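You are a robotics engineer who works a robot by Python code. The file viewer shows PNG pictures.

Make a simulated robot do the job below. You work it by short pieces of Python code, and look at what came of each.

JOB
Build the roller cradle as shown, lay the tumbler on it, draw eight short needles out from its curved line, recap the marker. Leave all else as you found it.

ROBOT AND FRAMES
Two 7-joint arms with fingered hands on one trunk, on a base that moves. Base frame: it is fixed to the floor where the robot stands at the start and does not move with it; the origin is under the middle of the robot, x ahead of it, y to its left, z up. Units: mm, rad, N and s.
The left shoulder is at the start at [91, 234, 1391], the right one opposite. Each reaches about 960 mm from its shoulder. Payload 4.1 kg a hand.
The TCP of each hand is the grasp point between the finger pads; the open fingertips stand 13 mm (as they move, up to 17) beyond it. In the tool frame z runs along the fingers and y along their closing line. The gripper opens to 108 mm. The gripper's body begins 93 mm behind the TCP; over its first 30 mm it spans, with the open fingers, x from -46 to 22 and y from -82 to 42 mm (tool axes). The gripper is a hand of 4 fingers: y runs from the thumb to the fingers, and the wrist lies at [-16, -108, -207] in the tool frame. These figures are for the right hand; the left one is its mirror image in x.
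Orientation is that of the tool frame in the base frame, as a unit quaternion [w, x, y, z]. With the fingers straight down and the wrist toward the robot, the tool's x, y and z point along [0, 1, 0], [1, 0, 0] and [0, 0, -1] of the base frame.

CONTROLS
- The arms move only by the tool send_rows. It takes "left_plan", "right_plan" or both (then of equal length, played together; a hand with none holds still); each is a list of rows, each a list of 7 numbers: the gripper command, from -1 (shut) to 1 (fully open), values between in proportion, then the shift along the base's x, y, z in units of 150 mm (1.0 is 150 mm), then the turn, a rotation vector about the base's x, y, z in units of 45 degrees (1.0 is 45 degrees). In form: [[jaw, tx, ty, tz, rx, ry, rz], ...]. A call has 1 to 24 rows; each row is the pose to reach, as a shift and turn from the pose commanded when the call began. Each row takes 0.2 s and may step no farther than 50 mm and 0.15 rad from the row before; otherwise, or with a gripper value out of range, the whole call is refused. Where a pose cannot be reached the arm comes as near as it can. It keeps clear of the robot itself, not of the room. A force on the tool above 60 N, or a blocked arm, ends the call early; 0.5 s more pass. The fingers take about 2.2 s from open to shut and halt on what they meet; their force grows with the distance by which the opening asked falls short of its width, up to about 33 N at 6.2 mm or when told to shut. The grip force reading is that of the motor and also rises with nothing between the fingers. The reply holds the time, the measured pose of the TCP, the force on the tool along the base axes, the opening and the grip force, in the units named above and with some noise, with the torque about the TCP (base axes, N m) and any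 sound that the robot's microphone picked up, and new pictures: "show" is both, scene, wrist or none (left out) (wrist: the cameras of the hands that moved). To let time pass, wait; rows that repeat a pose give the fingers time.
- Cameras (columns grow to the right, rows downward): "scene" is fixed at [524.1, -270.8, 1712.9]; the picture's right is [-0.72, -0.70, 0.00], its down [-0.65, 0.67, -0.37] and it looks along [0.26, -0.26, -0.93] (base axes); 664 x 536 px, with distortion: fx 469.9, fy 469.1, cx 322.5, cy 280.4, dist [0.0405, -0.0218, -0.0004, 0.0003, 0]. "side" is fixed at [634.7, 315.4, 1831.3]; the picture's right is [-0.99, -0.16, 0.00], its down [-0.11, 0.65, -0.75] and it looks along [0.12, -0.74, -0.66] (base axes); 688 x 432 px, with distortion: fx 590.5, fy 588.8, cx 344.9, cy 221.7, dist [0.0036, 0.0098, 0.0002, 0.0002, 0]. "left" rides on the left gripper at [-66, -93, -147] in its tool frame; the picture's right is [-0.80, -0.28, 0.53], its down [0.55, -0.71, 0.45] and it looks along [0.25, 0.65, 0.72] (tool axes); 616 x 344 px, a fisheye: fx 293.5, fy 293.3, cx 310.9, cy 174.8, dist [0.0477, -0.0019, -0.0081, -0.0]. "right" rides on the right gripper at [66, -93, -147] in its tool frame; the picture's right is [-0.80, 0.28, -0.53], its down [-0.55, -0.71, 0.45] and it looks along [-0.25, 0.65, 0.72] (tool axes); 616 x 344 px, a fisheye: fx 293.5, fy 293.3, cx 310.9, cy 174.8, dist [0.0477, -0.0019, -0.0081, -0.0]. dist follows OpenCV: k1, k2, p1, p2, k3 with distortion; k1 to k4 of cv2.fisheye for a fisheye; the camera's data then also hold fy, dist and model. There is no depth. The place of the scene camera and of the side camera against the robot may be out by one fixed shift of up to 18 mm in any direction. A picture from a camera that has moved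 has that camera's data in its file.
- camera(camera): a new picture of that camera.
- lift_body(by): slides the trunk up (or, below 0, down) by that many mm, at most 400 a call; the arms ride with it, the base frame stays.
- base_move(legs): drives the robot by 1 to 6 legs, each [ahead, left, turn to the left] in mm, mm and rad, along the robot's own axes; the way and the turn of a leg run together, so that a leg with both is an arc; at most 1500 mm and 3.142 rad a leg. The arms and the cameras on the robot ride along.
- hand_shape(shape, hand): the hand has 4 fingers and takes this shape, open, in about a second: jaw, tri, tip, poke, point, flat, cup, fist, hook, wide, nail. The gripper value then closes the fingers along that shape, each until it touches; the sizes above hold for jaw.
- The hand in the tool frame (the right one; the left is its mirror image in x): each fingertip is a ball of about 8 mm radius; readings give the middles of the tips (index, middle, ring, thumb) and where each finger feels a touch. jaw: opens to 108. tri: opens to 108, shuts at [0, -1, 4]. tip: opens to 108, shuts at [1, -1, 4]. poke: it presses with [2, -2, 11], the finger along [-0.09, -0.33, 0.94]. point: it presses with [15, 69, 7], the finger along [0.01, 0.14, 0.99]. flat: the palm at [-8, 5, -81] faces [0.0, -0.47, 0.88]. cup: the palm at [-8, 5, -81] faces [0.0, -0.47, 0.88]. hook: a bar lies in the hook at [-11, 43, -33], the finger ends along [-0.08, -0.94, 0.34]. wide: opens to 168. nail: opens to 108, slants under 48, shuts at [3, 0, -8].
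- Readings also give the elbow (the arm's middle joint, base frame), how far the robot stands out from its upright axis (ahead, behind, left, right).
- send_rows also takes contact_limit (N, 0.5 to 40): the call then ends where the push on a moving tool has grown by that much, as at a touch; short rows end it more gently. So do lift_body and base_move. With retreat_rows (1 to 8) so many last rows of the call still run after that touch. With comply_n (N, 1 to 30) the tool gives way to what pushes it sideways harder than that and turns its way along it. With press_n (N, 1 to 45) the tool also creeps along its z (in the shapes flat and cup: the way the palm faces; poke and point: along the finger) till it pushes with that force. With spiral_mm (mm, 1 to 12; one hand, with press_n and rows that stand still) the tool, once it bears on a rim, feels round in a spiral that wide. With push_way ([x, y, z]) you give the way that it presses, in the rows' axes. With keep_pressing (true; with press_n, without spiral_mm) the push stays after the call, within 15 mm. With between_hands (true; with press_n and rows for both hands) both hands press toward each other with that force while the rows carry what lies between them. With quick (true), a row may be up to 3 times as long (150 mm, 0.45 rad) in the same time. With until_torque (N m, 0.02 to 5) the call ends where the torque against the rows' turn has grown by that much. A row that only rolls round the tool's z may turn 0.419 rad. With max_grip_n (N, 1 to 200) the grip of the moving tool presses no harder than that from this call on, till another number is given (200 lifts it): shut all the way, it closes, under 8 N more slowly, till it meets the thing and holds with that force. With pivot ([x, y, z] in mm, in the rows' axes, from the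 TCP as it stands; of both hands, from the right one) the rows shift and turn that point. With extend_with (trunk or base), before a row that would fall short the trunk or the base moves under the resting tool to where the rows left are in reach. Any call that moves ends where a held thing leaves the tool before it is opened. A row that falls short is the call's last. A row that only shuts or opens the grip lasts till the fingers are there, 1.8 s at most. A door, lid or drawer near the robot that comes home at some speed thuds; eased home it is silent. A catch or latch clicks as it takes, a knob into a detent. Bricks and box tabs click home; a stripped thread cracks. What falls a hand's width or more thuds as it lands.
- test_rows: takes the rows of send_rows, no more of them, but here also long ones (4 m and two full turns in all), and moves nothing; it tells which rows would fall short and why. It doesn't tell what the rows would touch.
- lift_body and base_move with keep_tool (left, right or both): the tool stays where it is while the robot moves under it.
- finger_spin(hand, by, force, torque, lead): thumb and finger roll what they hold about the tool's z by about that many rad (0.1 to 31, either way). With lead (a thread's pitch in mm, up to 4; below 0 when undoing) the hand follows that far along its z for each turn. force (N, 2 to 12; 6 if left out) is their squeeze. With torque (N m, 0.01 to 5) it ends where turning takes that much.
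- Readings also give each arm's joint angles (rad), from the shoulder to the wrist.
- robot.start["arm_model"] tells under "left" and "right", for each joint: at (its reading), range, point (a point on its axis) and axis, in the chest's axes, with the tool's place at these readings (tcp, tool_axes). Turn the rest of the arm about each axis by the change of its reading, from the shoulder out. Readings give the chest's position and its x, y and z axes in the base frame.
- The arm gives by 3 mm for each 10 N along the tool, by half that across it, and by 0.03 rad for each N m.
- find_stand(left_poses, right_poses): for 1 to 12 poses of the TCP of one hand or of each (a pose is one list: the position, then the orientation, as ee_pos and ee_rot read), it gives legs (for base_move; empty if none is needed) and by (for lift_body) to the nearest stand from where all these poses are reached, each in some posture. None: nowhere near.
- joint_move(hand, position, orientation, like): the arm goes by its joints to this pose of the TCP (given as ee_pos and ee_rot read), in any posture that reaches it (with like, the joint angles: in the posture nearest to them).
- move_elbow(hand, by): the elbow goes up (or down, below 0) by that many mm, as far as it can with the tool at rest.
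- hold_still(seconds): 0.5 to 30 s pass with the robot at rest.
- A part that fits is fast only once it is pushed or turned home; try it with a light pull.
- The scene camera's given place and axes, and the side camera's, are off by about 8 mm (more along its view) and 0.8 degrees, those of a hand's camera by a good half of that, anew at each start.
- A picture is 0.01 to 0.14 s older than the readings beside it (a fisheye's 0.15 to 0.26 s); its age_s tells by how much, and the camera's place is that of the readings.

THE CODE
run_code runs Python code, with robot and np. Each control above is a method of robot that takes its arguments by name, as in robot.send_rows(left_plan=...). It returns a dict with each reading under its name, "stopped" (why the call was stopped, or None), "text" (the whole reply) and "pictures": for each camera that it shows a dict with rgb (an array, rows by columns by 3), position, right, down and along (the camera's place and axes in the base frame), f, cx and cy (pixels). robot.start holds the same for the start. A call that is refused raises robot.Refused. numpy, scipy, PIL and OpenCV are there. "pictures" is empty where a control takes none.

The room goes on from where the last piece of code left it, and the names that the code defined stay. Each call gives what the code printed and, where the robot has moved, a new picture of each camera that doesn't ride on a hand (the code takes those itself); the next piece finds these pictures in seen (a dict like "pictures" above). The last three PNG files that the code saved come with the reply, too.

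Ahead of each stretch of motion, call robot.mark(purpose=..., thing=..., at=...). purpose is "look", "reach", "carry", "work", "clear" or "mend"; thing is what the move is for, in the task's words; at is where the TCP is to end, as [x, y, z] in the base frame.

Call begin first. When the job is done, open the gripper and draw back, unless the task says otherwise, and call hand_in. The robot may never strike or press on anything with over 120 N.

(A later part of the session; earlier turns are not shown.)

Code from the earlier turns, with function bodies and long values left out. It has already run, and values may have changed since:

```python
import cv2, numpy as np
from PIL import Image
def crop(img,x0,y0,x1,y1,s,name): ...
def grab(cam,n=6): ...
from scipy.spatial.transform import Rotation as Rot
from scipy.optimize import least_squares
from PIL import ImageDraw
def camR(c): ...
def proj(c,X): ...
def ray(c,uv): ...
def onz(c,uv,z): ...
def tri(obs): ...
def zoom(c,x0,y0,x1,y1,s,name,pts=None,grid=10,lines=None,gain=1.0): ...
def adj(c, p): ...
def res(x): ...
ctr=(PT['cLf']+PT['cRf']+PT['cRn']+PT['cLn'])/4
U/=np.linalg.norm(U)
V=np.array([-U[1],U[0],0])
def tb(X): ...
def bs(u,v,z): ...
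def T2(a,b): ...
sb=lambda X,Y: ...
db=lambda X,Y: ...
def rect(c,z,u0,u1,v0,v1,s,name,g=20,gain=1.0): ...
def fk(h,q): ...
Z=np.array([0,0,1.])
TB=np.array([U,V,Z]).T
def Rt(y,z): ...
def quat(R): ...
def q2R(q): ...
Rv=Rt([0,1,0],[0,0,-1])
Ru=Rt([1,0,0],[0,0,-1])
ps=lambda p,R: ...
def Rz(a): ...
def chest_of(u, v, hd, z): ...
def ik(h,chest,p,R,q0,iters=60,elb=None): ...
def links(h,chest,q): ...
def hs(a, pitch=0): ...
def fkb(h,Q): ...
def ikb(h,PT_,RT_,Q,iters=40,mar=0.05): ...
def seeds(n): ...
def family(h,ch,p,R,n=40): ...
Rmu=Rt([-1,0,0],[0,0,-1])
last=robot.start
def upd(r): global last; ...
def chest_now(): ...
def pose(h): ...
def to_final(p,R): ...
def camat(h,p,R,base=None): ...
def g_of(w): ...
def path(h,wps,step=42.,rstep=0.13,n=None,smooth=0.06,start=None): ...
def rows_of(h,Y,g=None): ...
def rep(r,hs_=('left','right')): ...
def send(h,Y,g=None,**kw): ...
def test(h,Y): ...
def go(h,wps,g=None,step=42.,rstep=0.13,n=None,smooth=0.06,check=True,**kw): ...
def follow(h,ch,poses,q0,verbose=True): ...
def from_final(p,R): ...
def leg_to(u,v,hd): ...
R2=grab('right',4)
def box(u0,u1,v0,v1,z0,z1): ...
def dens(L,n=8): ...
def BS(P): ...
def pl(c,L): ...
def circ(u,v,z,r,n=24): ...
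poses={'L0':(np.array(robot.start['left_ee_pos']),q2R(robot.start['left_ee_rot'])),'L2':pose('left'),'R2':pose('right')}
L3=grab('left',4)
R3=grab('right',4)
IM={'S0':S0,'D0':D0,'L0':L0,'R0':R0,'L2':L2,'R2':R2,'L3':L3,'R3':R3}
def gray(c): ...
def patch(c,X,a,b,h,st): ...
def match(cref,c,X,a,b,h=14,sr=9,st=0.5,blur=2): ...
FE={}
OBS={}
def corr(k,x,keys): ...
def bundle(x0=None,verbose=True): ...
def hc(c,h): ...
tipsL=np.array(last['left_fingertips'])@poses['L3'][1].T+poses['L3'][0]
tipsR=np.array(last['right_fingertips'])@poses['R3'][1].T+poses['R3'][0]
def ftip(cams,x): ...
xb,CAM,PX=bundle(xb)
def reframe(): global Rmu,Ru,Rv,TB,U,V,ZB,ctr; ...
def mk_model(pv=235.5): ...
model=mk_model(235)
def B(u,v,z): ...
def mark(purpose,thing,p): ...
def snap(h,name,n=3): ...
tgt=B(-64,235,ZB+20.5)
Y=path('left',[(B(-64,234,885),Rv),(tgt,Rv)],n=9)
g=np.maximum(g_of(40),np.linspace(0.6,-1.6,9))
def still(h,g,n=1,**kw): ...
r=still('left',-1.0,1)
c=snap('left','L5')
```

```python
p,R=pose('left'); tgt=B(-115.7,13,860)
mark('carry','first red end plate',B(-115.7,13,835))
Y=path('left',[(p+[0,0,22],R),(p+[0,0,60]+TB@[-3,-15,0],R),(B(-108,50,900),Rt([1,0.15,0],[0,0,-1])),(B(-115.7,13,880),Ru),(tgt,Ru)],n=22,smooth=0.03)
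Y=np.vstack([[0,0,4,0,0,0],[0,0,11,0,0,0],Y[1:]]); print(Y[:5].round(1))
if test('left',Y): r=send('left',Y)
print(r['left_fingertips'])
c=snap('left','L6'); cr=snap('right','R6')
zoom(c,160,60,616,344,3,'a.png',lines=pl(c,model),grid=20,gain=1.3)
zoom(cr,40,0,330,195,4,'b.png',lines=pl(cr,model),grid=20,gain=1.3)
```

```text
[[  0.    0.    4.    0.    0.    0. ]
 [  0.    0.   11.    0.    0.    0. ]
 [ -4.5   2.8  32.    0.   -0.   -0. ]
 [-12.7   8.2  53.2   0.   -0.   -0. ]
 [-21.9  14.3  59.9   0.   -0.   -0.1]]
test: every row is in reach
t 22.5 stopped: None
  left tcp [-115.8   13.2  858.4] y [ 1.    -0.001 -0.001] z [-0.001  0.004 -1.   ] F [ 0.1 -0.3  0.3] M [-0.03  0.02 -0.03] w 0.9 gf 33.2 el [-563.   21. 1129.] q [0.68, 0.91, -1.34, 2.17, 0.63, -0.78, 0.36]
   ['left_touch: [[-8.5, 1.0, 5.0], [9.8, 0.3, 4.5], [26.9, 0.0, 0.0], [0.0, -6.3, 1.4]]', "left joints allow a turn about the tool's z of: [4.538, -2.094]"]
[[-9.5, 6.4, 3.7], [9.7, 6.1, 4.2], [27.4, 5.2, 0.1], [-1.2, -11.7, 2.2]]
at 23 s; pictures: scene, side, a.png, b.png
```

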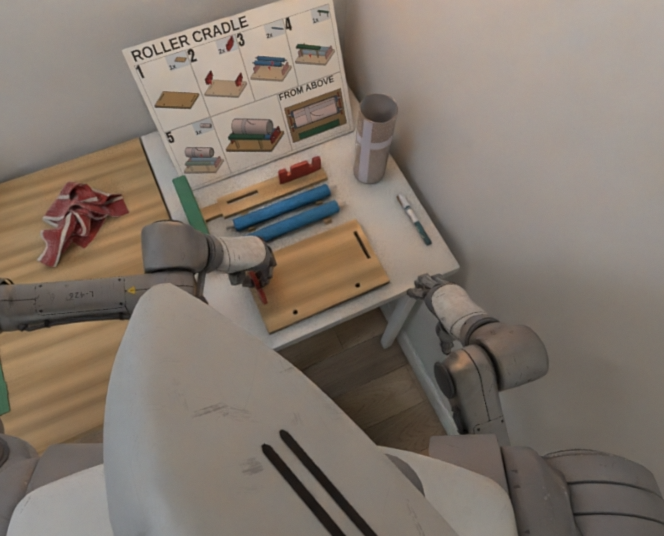

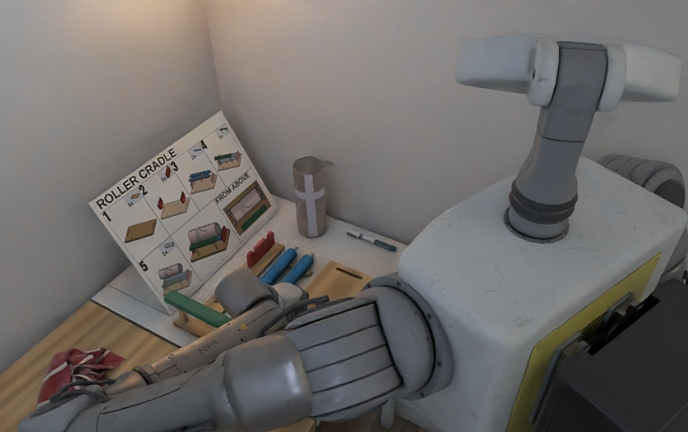

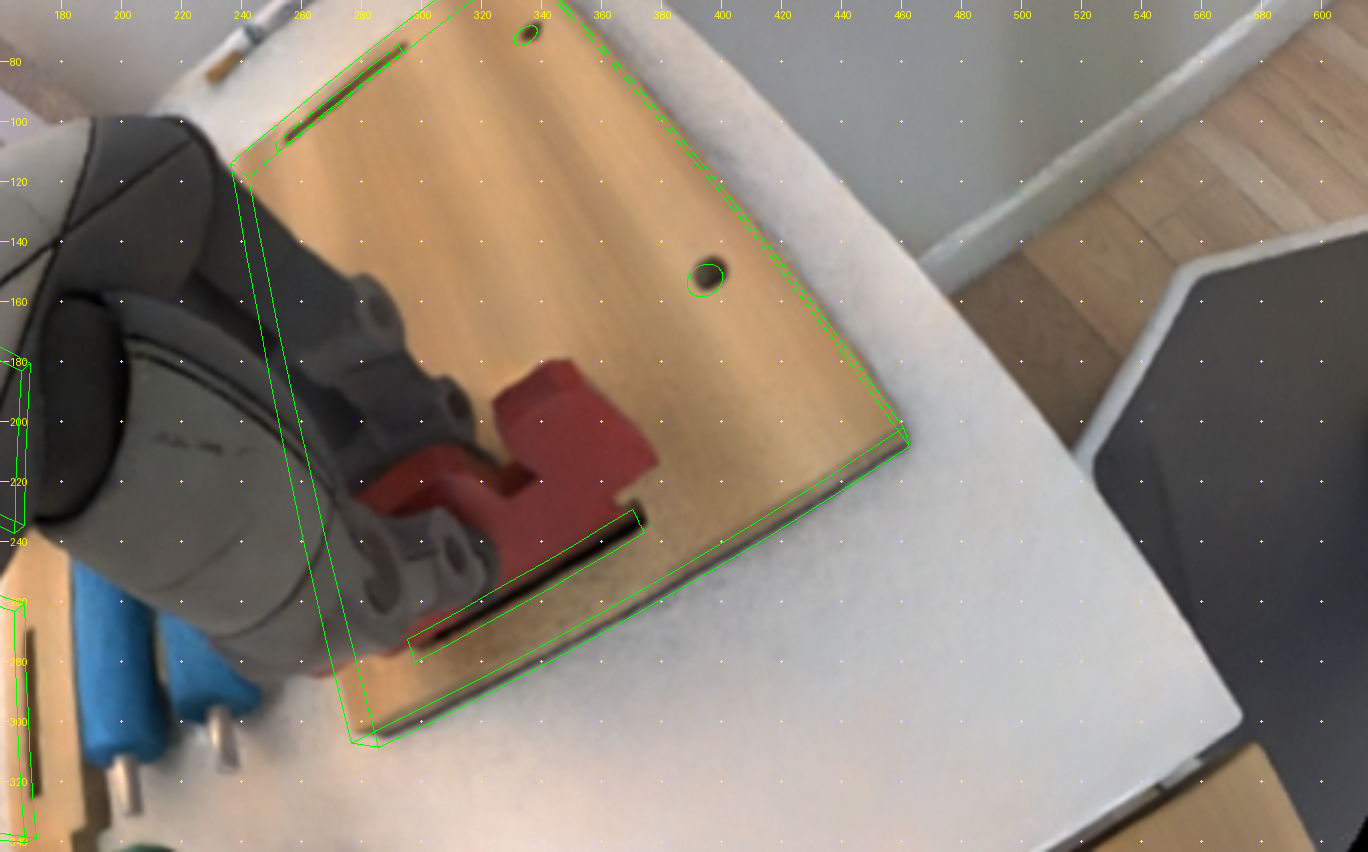

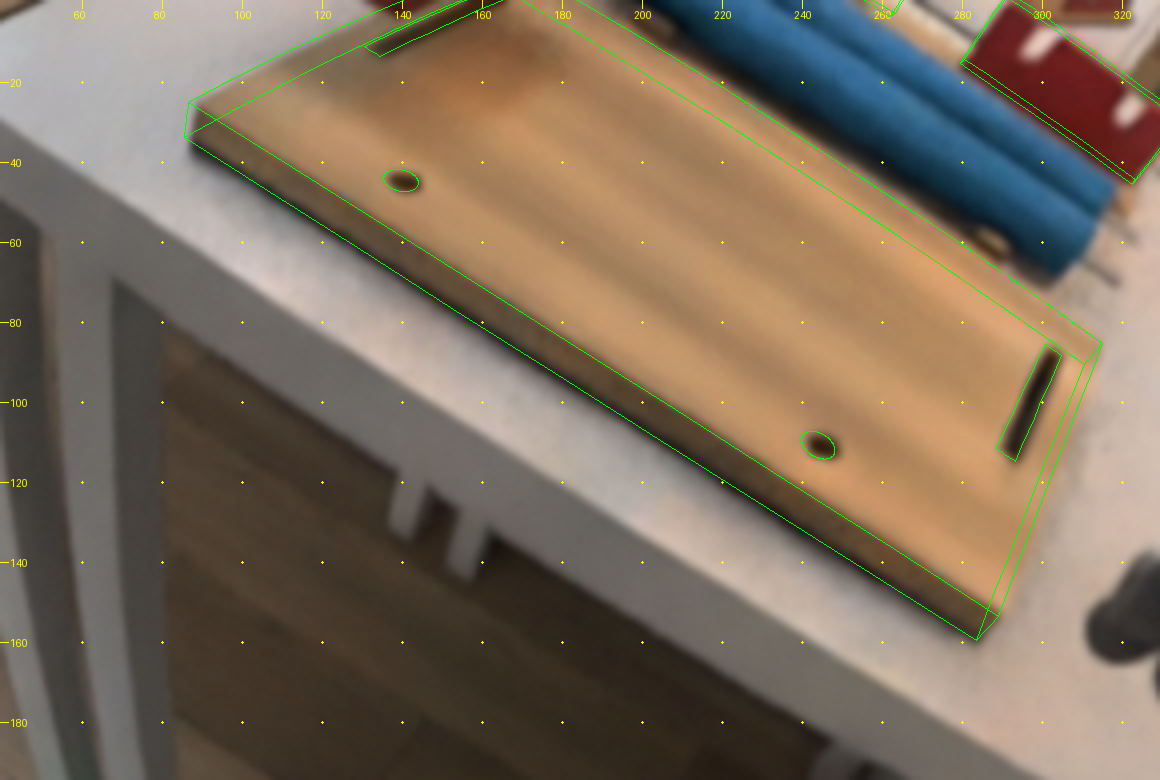

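```python
def add_view(k,h,thr=(0.9,0.85),sr=7):
    c=hc(IM[k],h); cnt=[]
    for n,(X,a,b,kind) in FE.items():
        X=PX.get(n,X); m=match(CAM['S0'],c,X,a,b,h=14 if kind=='card' else 9,sr=sr)
        if m and m[1]>(thr[0] if kind=='card' else thr[1]): OBS[n][k]=m[0]; cnt.append(n)
    print(k,cnt)
del IM['R6'],
IM5=IM.pop('L5')
add_view('L4','left'); add_view('L6','left',thr=(0.9,0.8))
for n in('slotLf','slotLn'): OBS[n].pop('L6',None)
xb,CAM,PX=bundle(xb); reframe(); model=mk_model(235)
c=hc(IM['L6'],'left')
zoom(c,255,165,395,305,9,'a.png',lines=pl(c,model),grid=10,gain=1.4)
zoom(c,255,165,395,305,9,'b.png',grid=10,gain=1.4)
print(CAM['L6']['position']-c['position'])
```

```text
L4 ['c18', 'c26', 'c34', 'c43', 'c44', 'c50', 'c54', 'c55', 'c62', 'c64', 'c66']
L6 ['holeL', 'holeR', 'slotLn', 'slotRf', 'slotRn']
cost 102.502389821606
[[ -9.6675  -2.8895  -5.9128   0.0019  -0.0009  -0.0081]
 [ -2.9986   4.131    7.4535  -0.0017   0.0023   0.0057]
 [  4.5954   0.2908  -4.2333  -0.0021  -0.0054   0.0011]
 [ -0.5172   2.8193 -10.6367  -0.0061   0.0029  -0.0017]]
sd [0.8373 0.88   1.3927 0.0024 0.0022 0.002  0.9719 1.2731 1.8833 0.0025 0.002  0.0021]
odo [ 0.2616 -0.5387  0.0004]
{'S0': 0.08, 'D0': 0.08, 'L0': 0.18, 'R0': 0.19, 'L2': 0.09, 'R2': 0.21, 'L3': 0.11, 'R3': 0.25, 'L4': 0.1, 'L6': 0.11}
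holeL [-70.3 -62.6 814.8] [0.7 0.7 1.4]
holeR [ 70.1 -62.6 814.8] [0.9 0.8 1.4]
slotLf [-119.    52.6  814.8] [0.7 0.6 1.4]
slotLn [-119.6  -17.9  814.8] [0.7 0.7 1.4]
slotRf [118.9  52.1 814.8] [0.9 0.8 1.4]
slotRn [119.6 -18.1 814.8] [1.  0.9 1.4]
frame [ 807.5 -522.   814.8] -21.02
[0.08622044 0.03358913 0.04463219]
at 23 s; pictures: a.png, b.png
```

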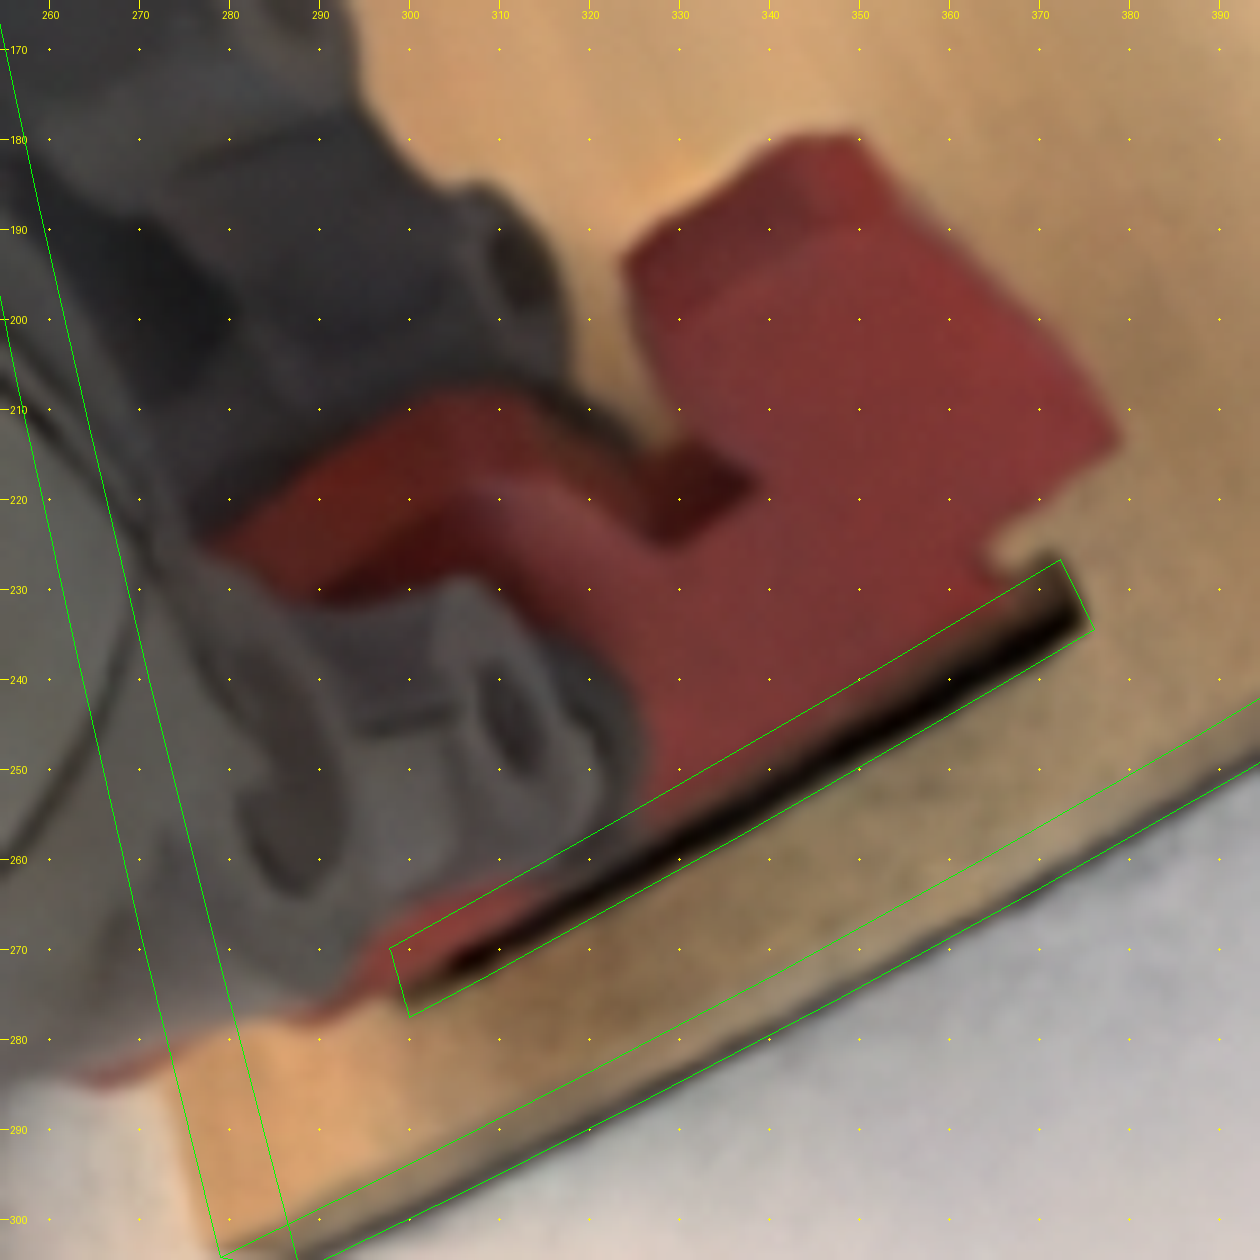

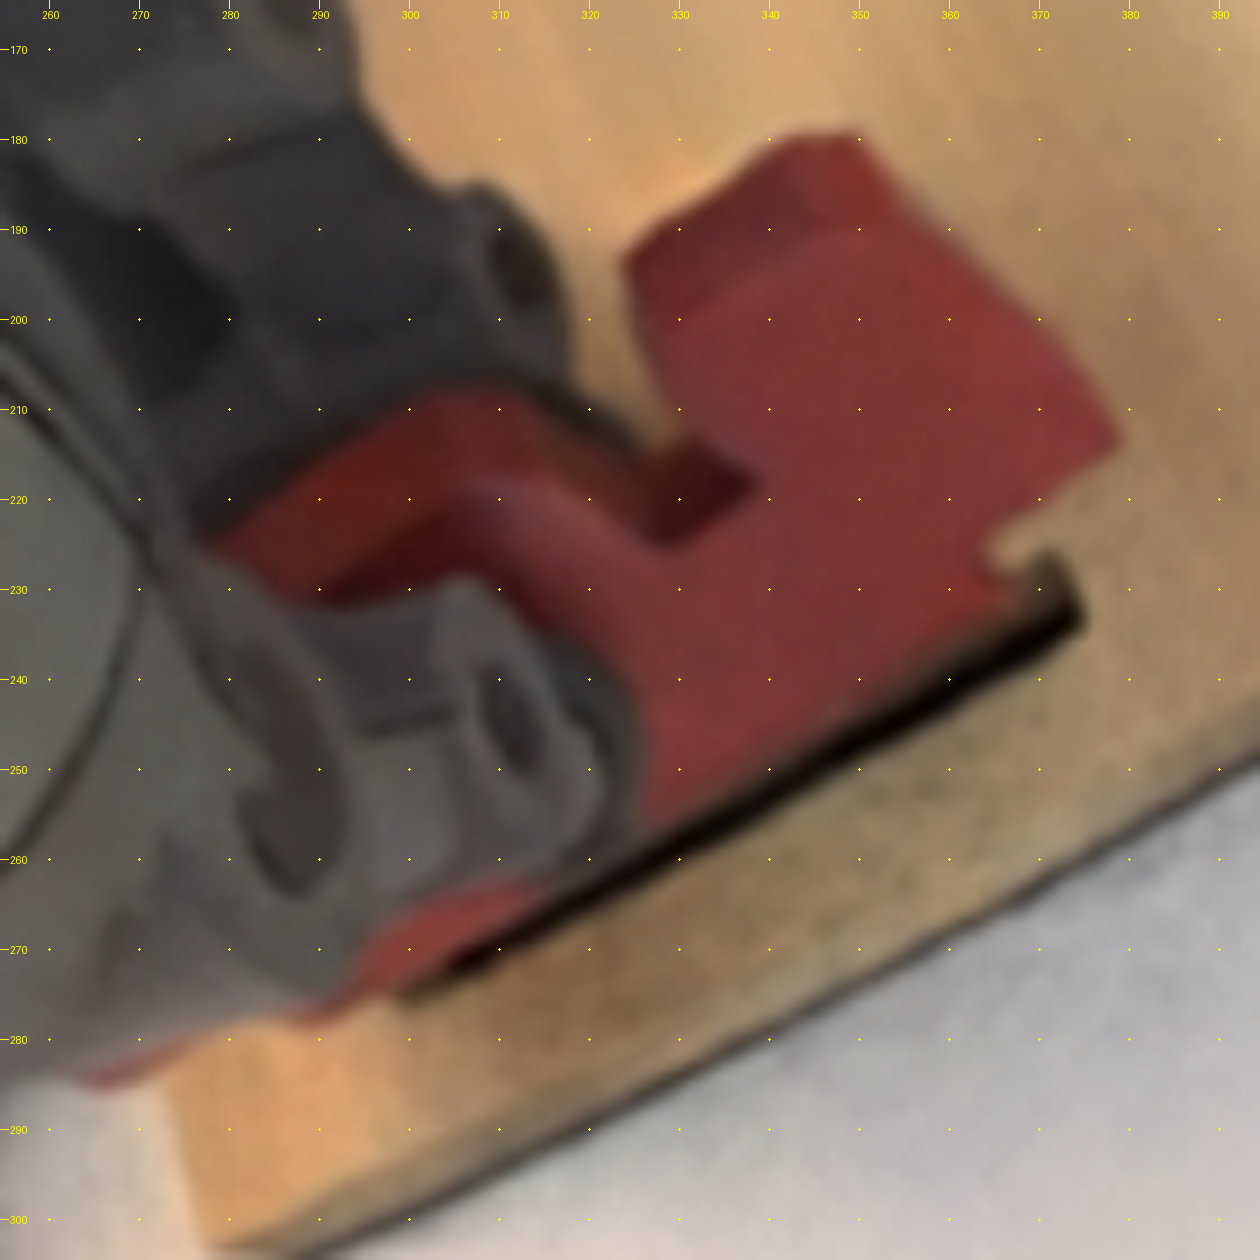

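```python
c4=CAM['L4']
zoom(c4,255,165,395,305,9,'a.png',grid=10,gain=1.6)
def rectv(c,O,a,b,a0,a1,b0,b1,s,name,g=10,gain=1.):
    aa,bb=np.meshgrid(np.arange(a0,a1,1/s),np.arange(b1,b0,-1/s)); X=O+aa.reshape(-1,1)*a+bb.reshape(-1,1)*b
    p=proj(c,X).astype(np.float32).reshape(*aa.shape,2); im=cv2.remap(c['rgb'],p[...,0],p[...,1],cv2.INTER_CUBIC)
    I=Image.fromarray(np.clip(im*float(gain),0,255).astype(np.uint8)); d=ImageDraw.Draw(I)
    for u in range(int(np.ceil(a0/g)*g),int(a1),g):
        d.text(((u-a0)*s-6,0),str(u),fill=(255,255,0))
        for v in range(int(np.ceil(b0/g)*g),int(b1),g):
            X,Y=(u-a0)*s,(b1-v)*s; d.ellipse([X-1,Y-1,X+1,Y+1],fill=(255,255,0))
    for v in range(int(np.ceil(b0/g)*g),int(b1),g): d.text((0,(b1-v)*s-5),str(v),fill=(255,255,0))
    if name: I.save(name)
    return I
def stack(ims,name,ax=0):
    A=[np.array(i) for i in ims]; Image.fromarray(np.concatenate(A,ax)).save(name)
stack([rectv(CAM[k],B(0,231,ZB),U,Z,-125,125,-12,55,5,None,gain=1.5) for k in('L4','L3','R2')],'b.png')
c6=CAM['L6']; p6,R6=poses['L6']
rectv(c6,p6+R6@[0,-7,20.7],-R6[:,0],-R6[:,2],-70,60,-25,55,9,'c.png',gain=1.5);
print(tb(p6),tb(poses['L4'][0]))
```

```text
[-115.79392196   14.92715249  858.4       ] [-63.75573383 236.6443755  835.6       ]
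at 23 s; pictures: a.png, b.png, c.png
```

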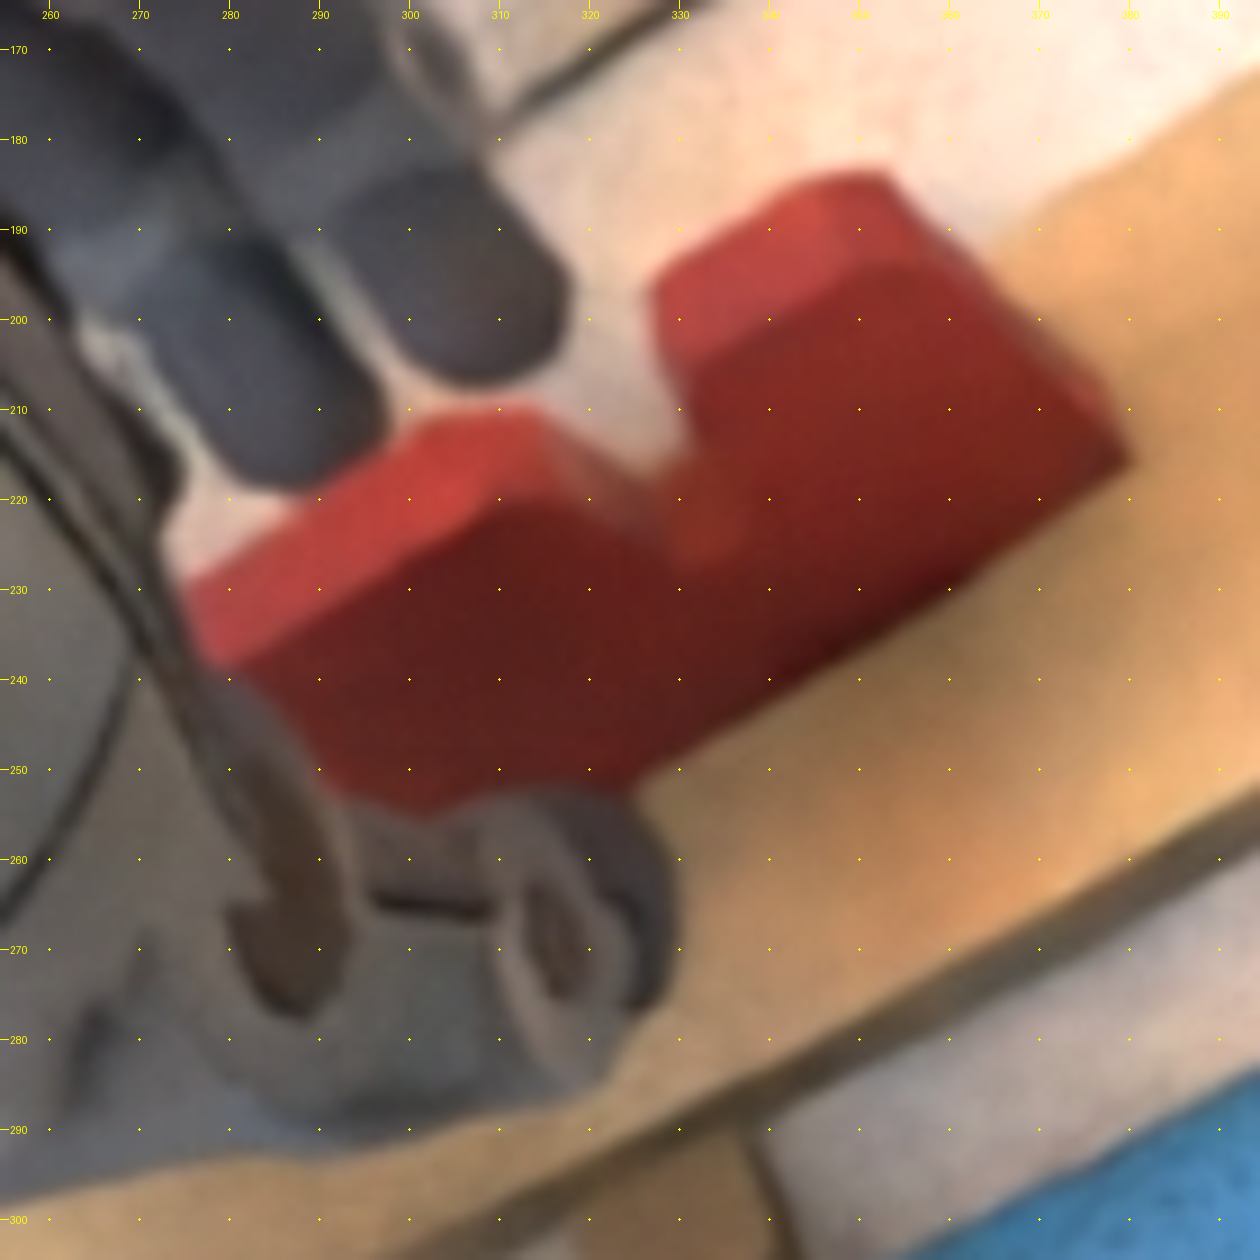

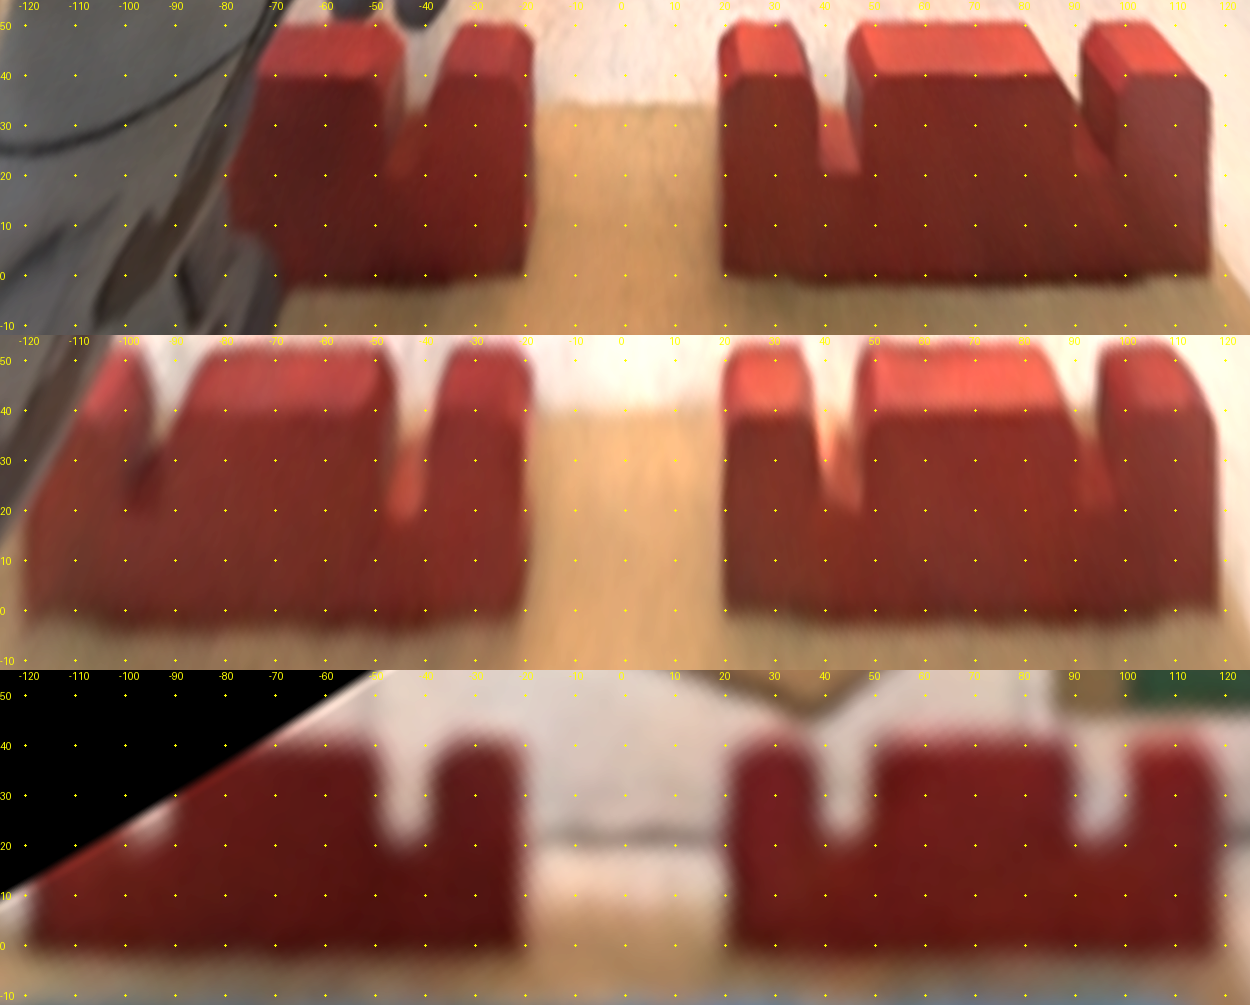

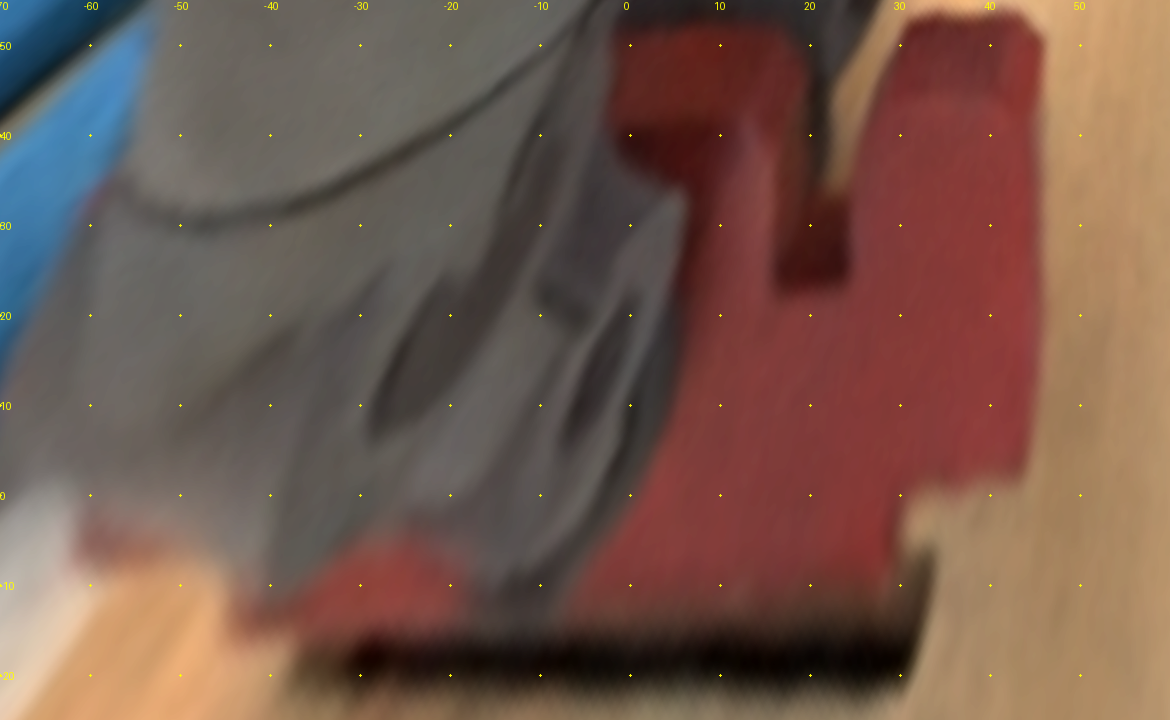

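```python
def onplane(c,uv,O,n):
    d=ray(c,np.array(uv,float)); return c['position']+d*((O-c['position'])@n)/(d@n)
def P1loc(uv,b): 
    X=tb(onplane(c4,uv,B(0,234.7+b,0),V)); return np.array([-(X[0]+70),b,-(X[2]-ZB)])
Fp={'F1':P1loc((380.5,216),-4),'F2':P1loc((326.3,196),4),'F3':P1loc((353,183.5),4),'F4':P1loc((344,184.5),4)}
print({k:v.round(1) for k,v in Fp.items()})
def plate_lines(R,t,tl=34.5,td=10):
    out=[]
    for b in(-4,4):
        o=[(-50,0),(-50,-36),(-46,-40),(-33,-40),(-30,-36),(-30,-20),(-22,-20),(-22,-36),(-19,-40),(19,-40),(22,-36),(22,-20),(30,-20),(30,-36),(33,-40),(46,-40),(50,-36),(50,0),(tl,0),(tl,td),(-tl,td),(-tl,0),(-50,0)]
        out.append(np.array([(a,b,z) for a,z in o])@R.T+t)
    return out
def fit_plate(c,pz,ob,touch,x0):
    p,R=pz
    def res(x):
        Rp=Rot.from_rotvec(x[3:6]).as_matrix(); tl,td=x[6:8]; r=[]
        M=dict(Fp); M.update(F1=[-50,-4,0],n1=[-22,-4,-20],n2=[-30,-4,-20],root=[-tl,-4,0],tab1=[-tl,-4,td],tab2=[tl,-4,td],sh2=[50,-4,0])
        for k,(uv,s) in ob.items(): r+=list((proj(c,(Rp@np.array(M[k])+x[:3])@R.T+p)[0]-uv)/s)
        T=(np.array(touch)-x[:3])@Rp; r+=list((T[:,1]-np.array([3.6]*(len(touch)-1)+[-3.6]))/0.6)
        r+=[(tl-34.5)/1,(td-10)/2]+list(x[3:6]/0.05)
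        return np.array(r)
    s=least_squares(res,np.r_[x0,0,0,0,34.5,10]); print('fit',s.x.round(3),'cost',round(s.cost,1)); return s.x
ob={'F1':((379.2,213.3),.5),'F2':((323.4,193.3),.5),'F3':((350,179.2),.5),'F4':((341.3,180),.8),'n1':((328.7,226),.8),'n2':((339,218.3),.8),'root':((363.5,224.8),.7),'tab1':((367,231),1),'tab2':((289,279.5),1),'sh2':((264.5,286),1)}
xp=fit_plate(c6,poses['L6'],ob,last['left_touch'],[6,-3,20])
Rp=R6@Rot.from_rotvec(xp[3:6]).as_matrix(); tp=R6@xp[:3]+p6
print('plate shoulder centre',tb(tp).round(2),'axes',(TB.T@Rp).round(3),'tab bottom',tb(tp+Rp@[0,0,10]).round(2))
def fixed(k,n=4):
    c=grab('scene' if k=='S' else 'side',n); return adj(c,xb[:6] if k=='S' else xb[6:12])
s6=fixed('S')
zoom(c6,255,165,395,305,7,'a.png',lines=[proj(c6,l) for l in plate_lines(Rp,tp)],gain=1.4)
zoom(s6,235,255,285,315,14,'b.png',lines=[proj(s6,l) for l in plate_lines(Rp,tp)],gain=1.4)
```

```text
{'F1': array([-49.5,  -4. ,  -0.5]), 'F2': array([-33.6,   4. , -40.1]), 'F3': array([-49.8,   4. , -36. ]), 'F4': array([-45.8,   4. , -40. ])}
fit [ 6.51  -3.886 20.346  0.041  0.001 -0.041 36.078 10.81 ] cost 12.0
plate shoulder centre [-119.7    21.51  838.08] axes [[-0.042  0.998 -0.042]
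 [ 0.999  0.042  0.004]
 [ 0.005 -0.042 -0.999]] tab bottom [-120.12   21.55  828.09]
at 23 s; pictures: a.png, b.png
```

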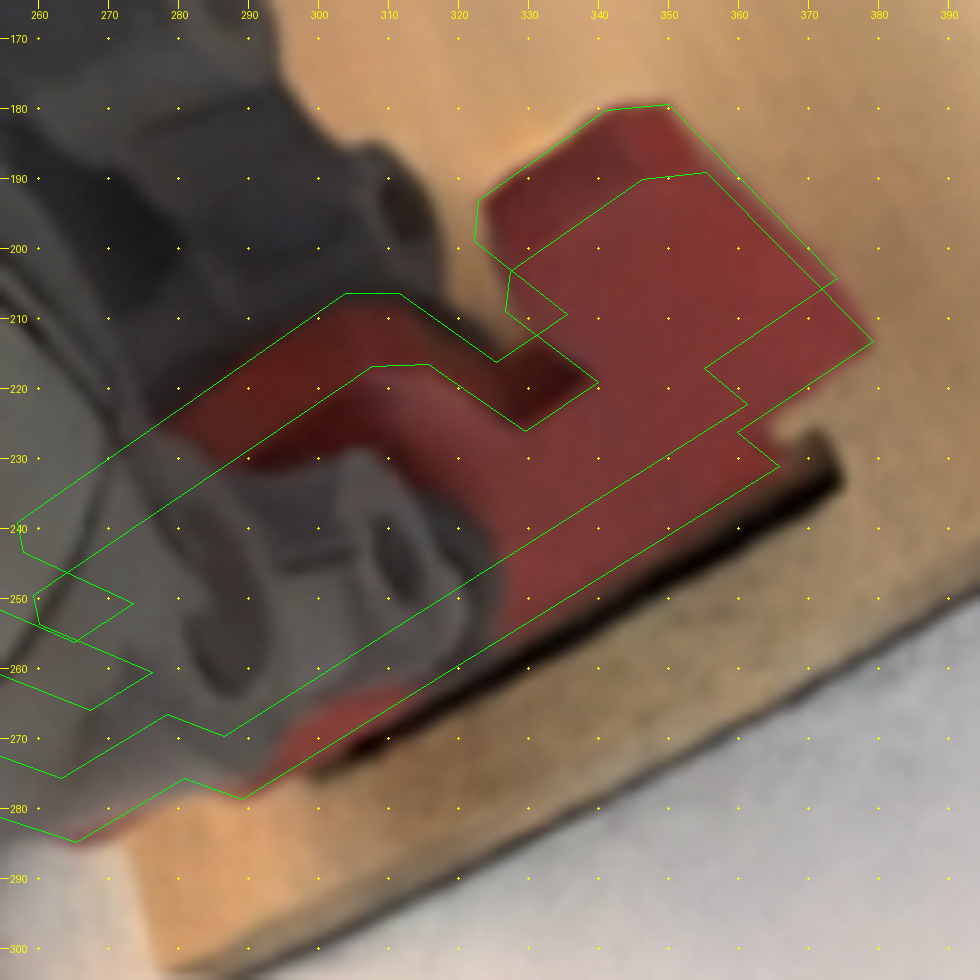

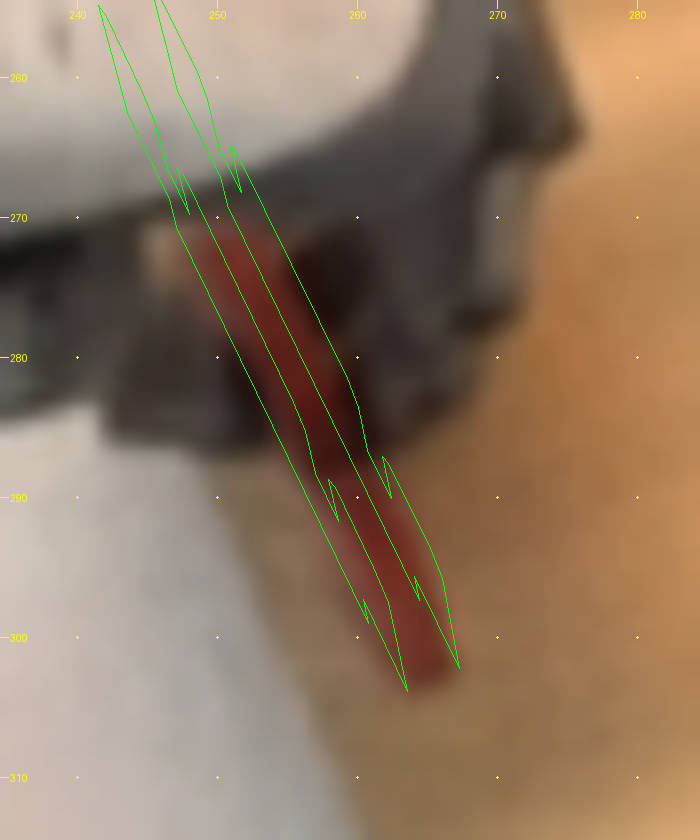

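```python
print({n:tb(PX[n]).round(2) for n in PX if FE[n][3]=='board'})
Hp=(Rot.from_rotvec([0.03,0.001,-0.033]).as_matrix(),np.array([6.4,-4.0,20.35]))  # plate in tool
def tool_for(H,Rw,tw): R=Rw@H[0].T; return tw-R@H[1],R
w1=tool_for(Hp,Ru,B(-119.3,19,ZB+15)); w2=tool_for(Hp,Ru,B(-119.3,19,ZB-1))
r=go('left',[w1],n=3)
p,R=pose('left'); print('shoulder',tb(p+R@Hp[1]).round(2),(TB.T@R@Hp[0]).round(3))
```

```text
{'holeL': array([-70.13, -60.87, 814.79]), 'holeR': array([ 70.23, -60.63, 814.79]), 'slotLf': array([-118.99,   54.25,  814.78]), 'slotLn': array([-119.52,  -16.25,  814.78]), 'slotRf': array([118.85,  54.07, 814.82]), 'slotRn': array([119.66, -16.07, 814.77])}
test: every row is in reach
t 23.6 stopped: None
  left tcp [-116.    12.4  850.3] y [ 0.999 -0.027  0.029] z [ 0.029 -0.005 -1.   ] F [1.5 0.9 0.1] M [ 0.01 -0.03  0.01] w 0.9 gf 33.2 el [-564.   22. 1130.] q [0.67, 0.92, -1.35, 2.15, 0.64, -0.71, 0.31]
   ['left_touch: [[-9.2, 1.0, 4.1], [8.9, 0.1, 2.7], [26.5, 0.3, -0.2], [0.0, -7.6, 1.5]]', "left joints allow a turn about the tool's z of: [4.538, -2.269]"]
shoulder [-119.22   18.79  829.81] [[-0.005  1.    -0.001]
 [ 1.     0.005 -0.004]
 [-0.004 -0.001 -1.   ]]
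at 24 s; pictures: scene, side
```

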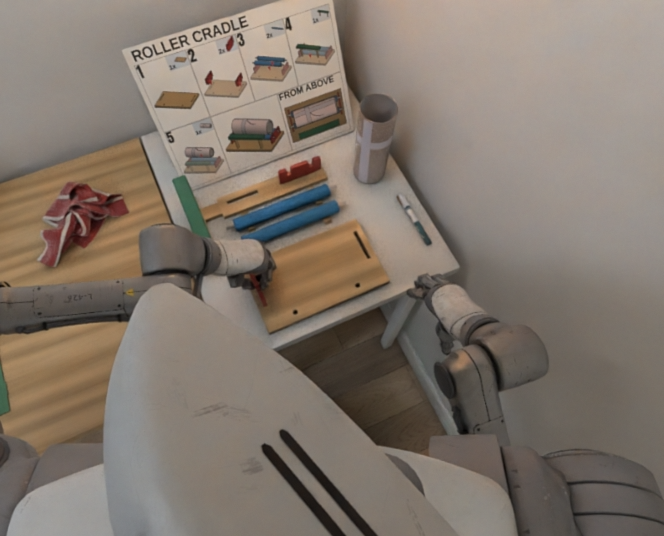

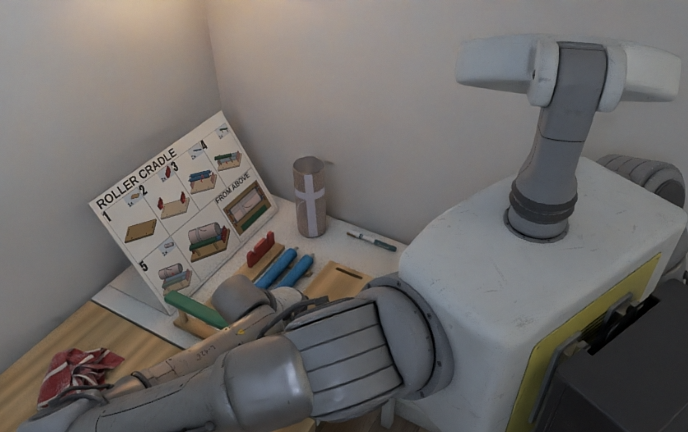

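```python
def lin(d,n,rv=(0,0,0)):
    t=np.arange(1,n+1)[:,None]/n; return t*np.r_[TB@np.array(d,float),TB@np.array(rv,float)]
r=send('left',lin((0,0,-16),10),contact_limit=6)
p,R=pose('left'); print('shoulder',tb(p+R@Hp[1]).round(2),ZB)
c=hc(grab('left',3),'left'); cr=hc(grab('right',3),'right')
zoom(c,255,165,395,305,7,'a.png',lines=pl(c,model),gain=1.4)
zoom(cr,80,0,200,60,9,'b.png',gain=1.4)
```

```text
t 25.2 stopped: stopped in row 5 (left hand): the force on the tool changed by as much as was asked; the commanded pose now lies on the row's line, as far along as the tool got
  left tcp [-115.7   11.4  848. ] y [ 0.999 -0.028  0.031] z [ 0.031 -0.003 -1.   ] F [-1.1  0.2  1.1] M [ 0.03  0.01 -0.03] w 0.9 gf 33.1 el [-562.   17. 1126.] q [0.66, 0.91, -1.35, 2.14, 0.63, -0.72, 0.31]
   ['left_touch: [[-9.1, 2.5, 3.8], [10.1, -0.3, 3.6], [27.1, -1.1, 0.0], [-0.3, -6.4, 2.0]]', "left joints allow a turn about the tool's z of: [4.538, -2.269]", "stopped in row 5 (left hand): the force on the tool changed by as much as was asked; the commanded pose now lies on the row's line, as far along as the tool got"]
shoulder [-118.92   17.87  827.52] 814.7887992512544
at 25 s; pictures: scene, side, a.png, b.png
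```

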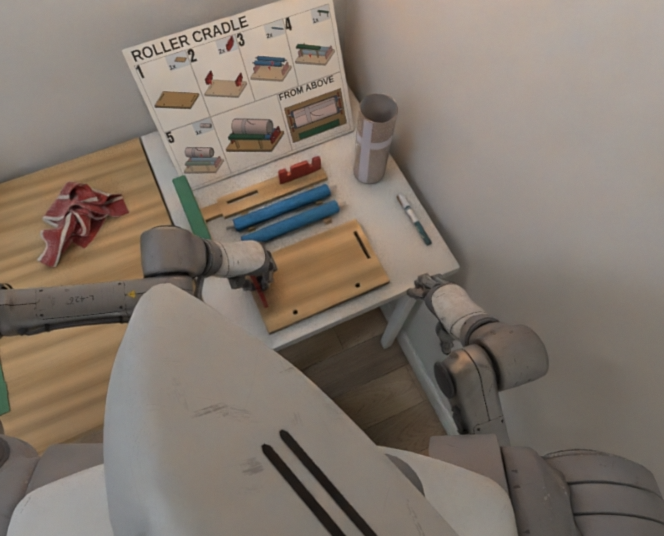

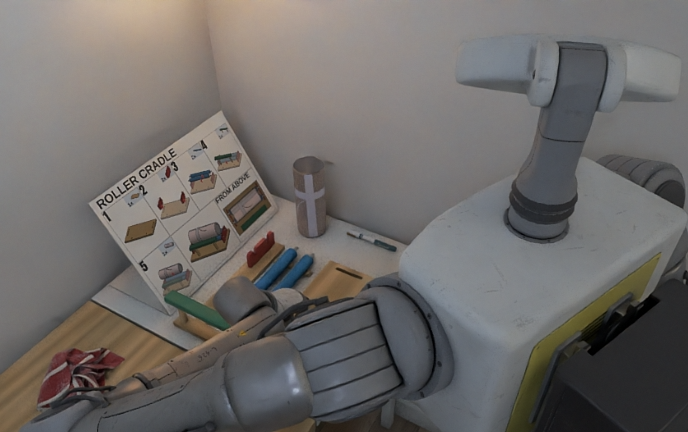

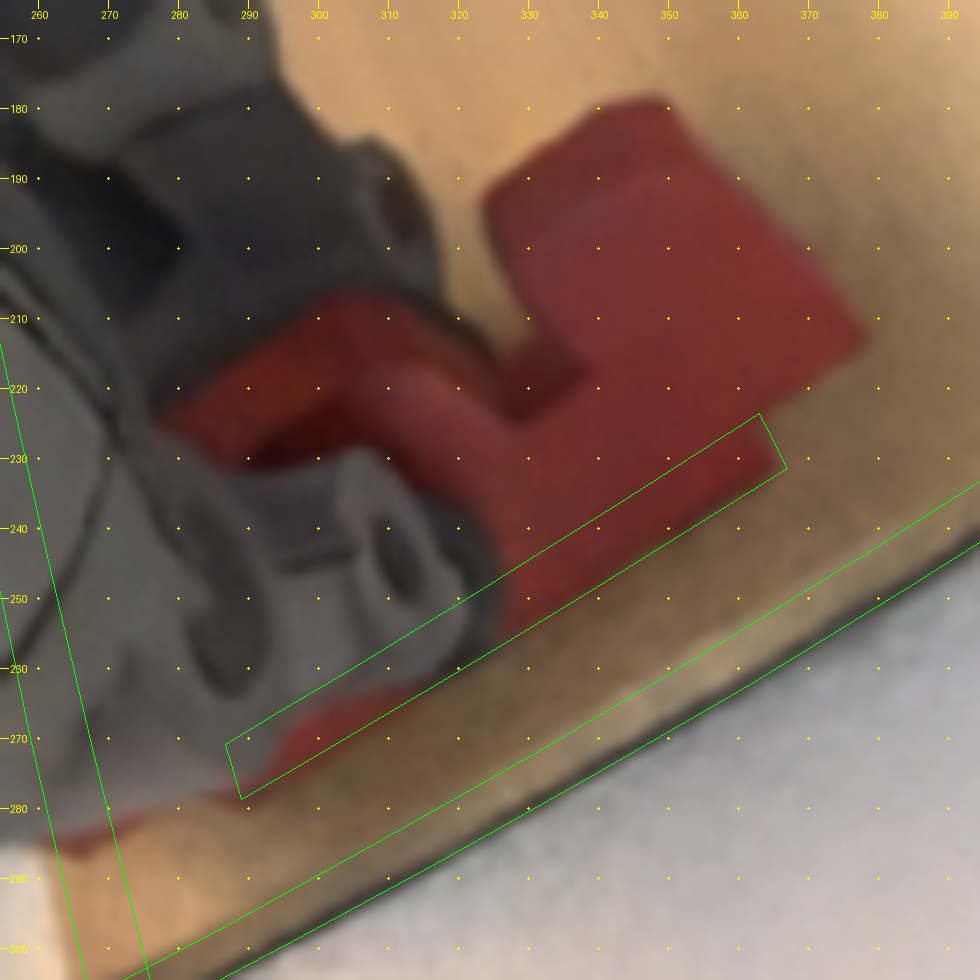

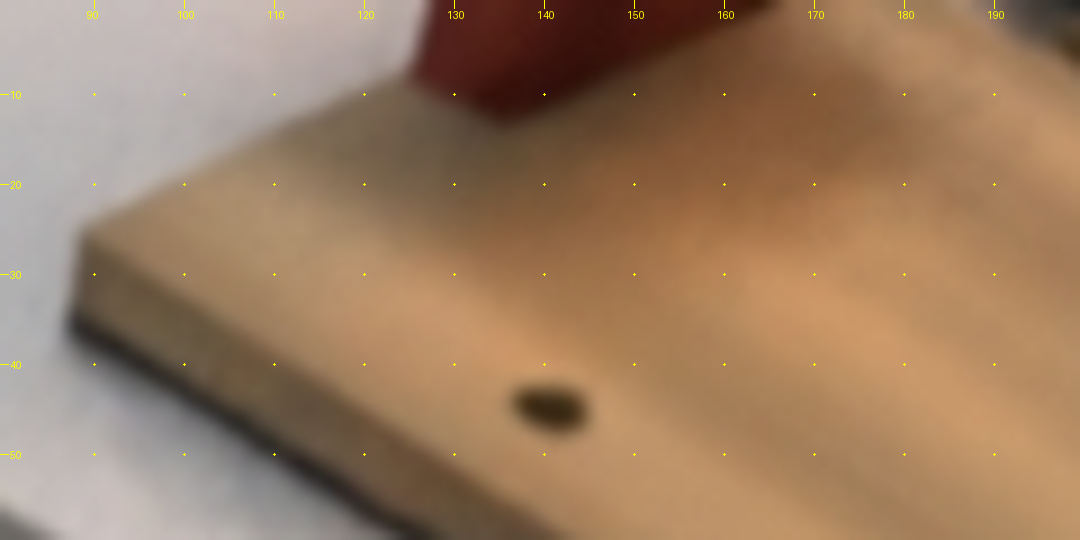

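```python
mark('work','first red end plate',p-[0,0,11])
r=send('left',np.zeros((2,6)),press_n=25,spiral_mm=2,push_way=[0,0,-1])
p,R=pose('left'); print('shoulder',tb(p+R@Hp[1]).round(2),ZB)
c=hc(grab('left',3),'left'); cr=hc(grab('right',3),'right')
zoom(c,255,165,395,305,7,'a.png',lines=pl(c,model),gain=1.4)
zoom(cr,80,0,200,60,9,'b.png',gain=1.4)
```

```text
t 31.0 stopped: stopped in row 2 (left hand): it sank and bears again, or is held from two sides; the commanded pose is now the measured one
  left tcp [-114.4   11.4  836.2] y [ 0.998 -0.068  0.016] z [ 0.013 -0.045 -0.999] F [-2.5 -0.8  4.3] M [ 0.03 -0.04  0.  ] w 1.5 gf 32.5 el [-554.   32. 1132.] q [0.71, 0.9, -1.38, 2.1, 0.75, -0.67, 0.24]
   ['left_mean force: [1.08, 0.2, 7.37]', 'left_touch: [[-8.1, 0.6, 3.7], [9.0, 0.6, 3.2], [26.9, -0.5, -1.0], [-0.1, -6.7, 2.1]]', 'right_mean force: [-0.1, 0.02, 0.08]', "left joints allow a turn about the tool's z of: [4.538, -2.269]", 'the left tool went since the first touch: [0.1, -1.5, -9.9]', 'heard: snap', 'stopped in row 2 (left hand): it sank and bears again, or is held from two sides; the commanded pose is now the measured one']
shoulder [-117.72   17.12  815.53] 814.7887992512544
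at 31 s; pictures: scene, side, a.png, b.png
```

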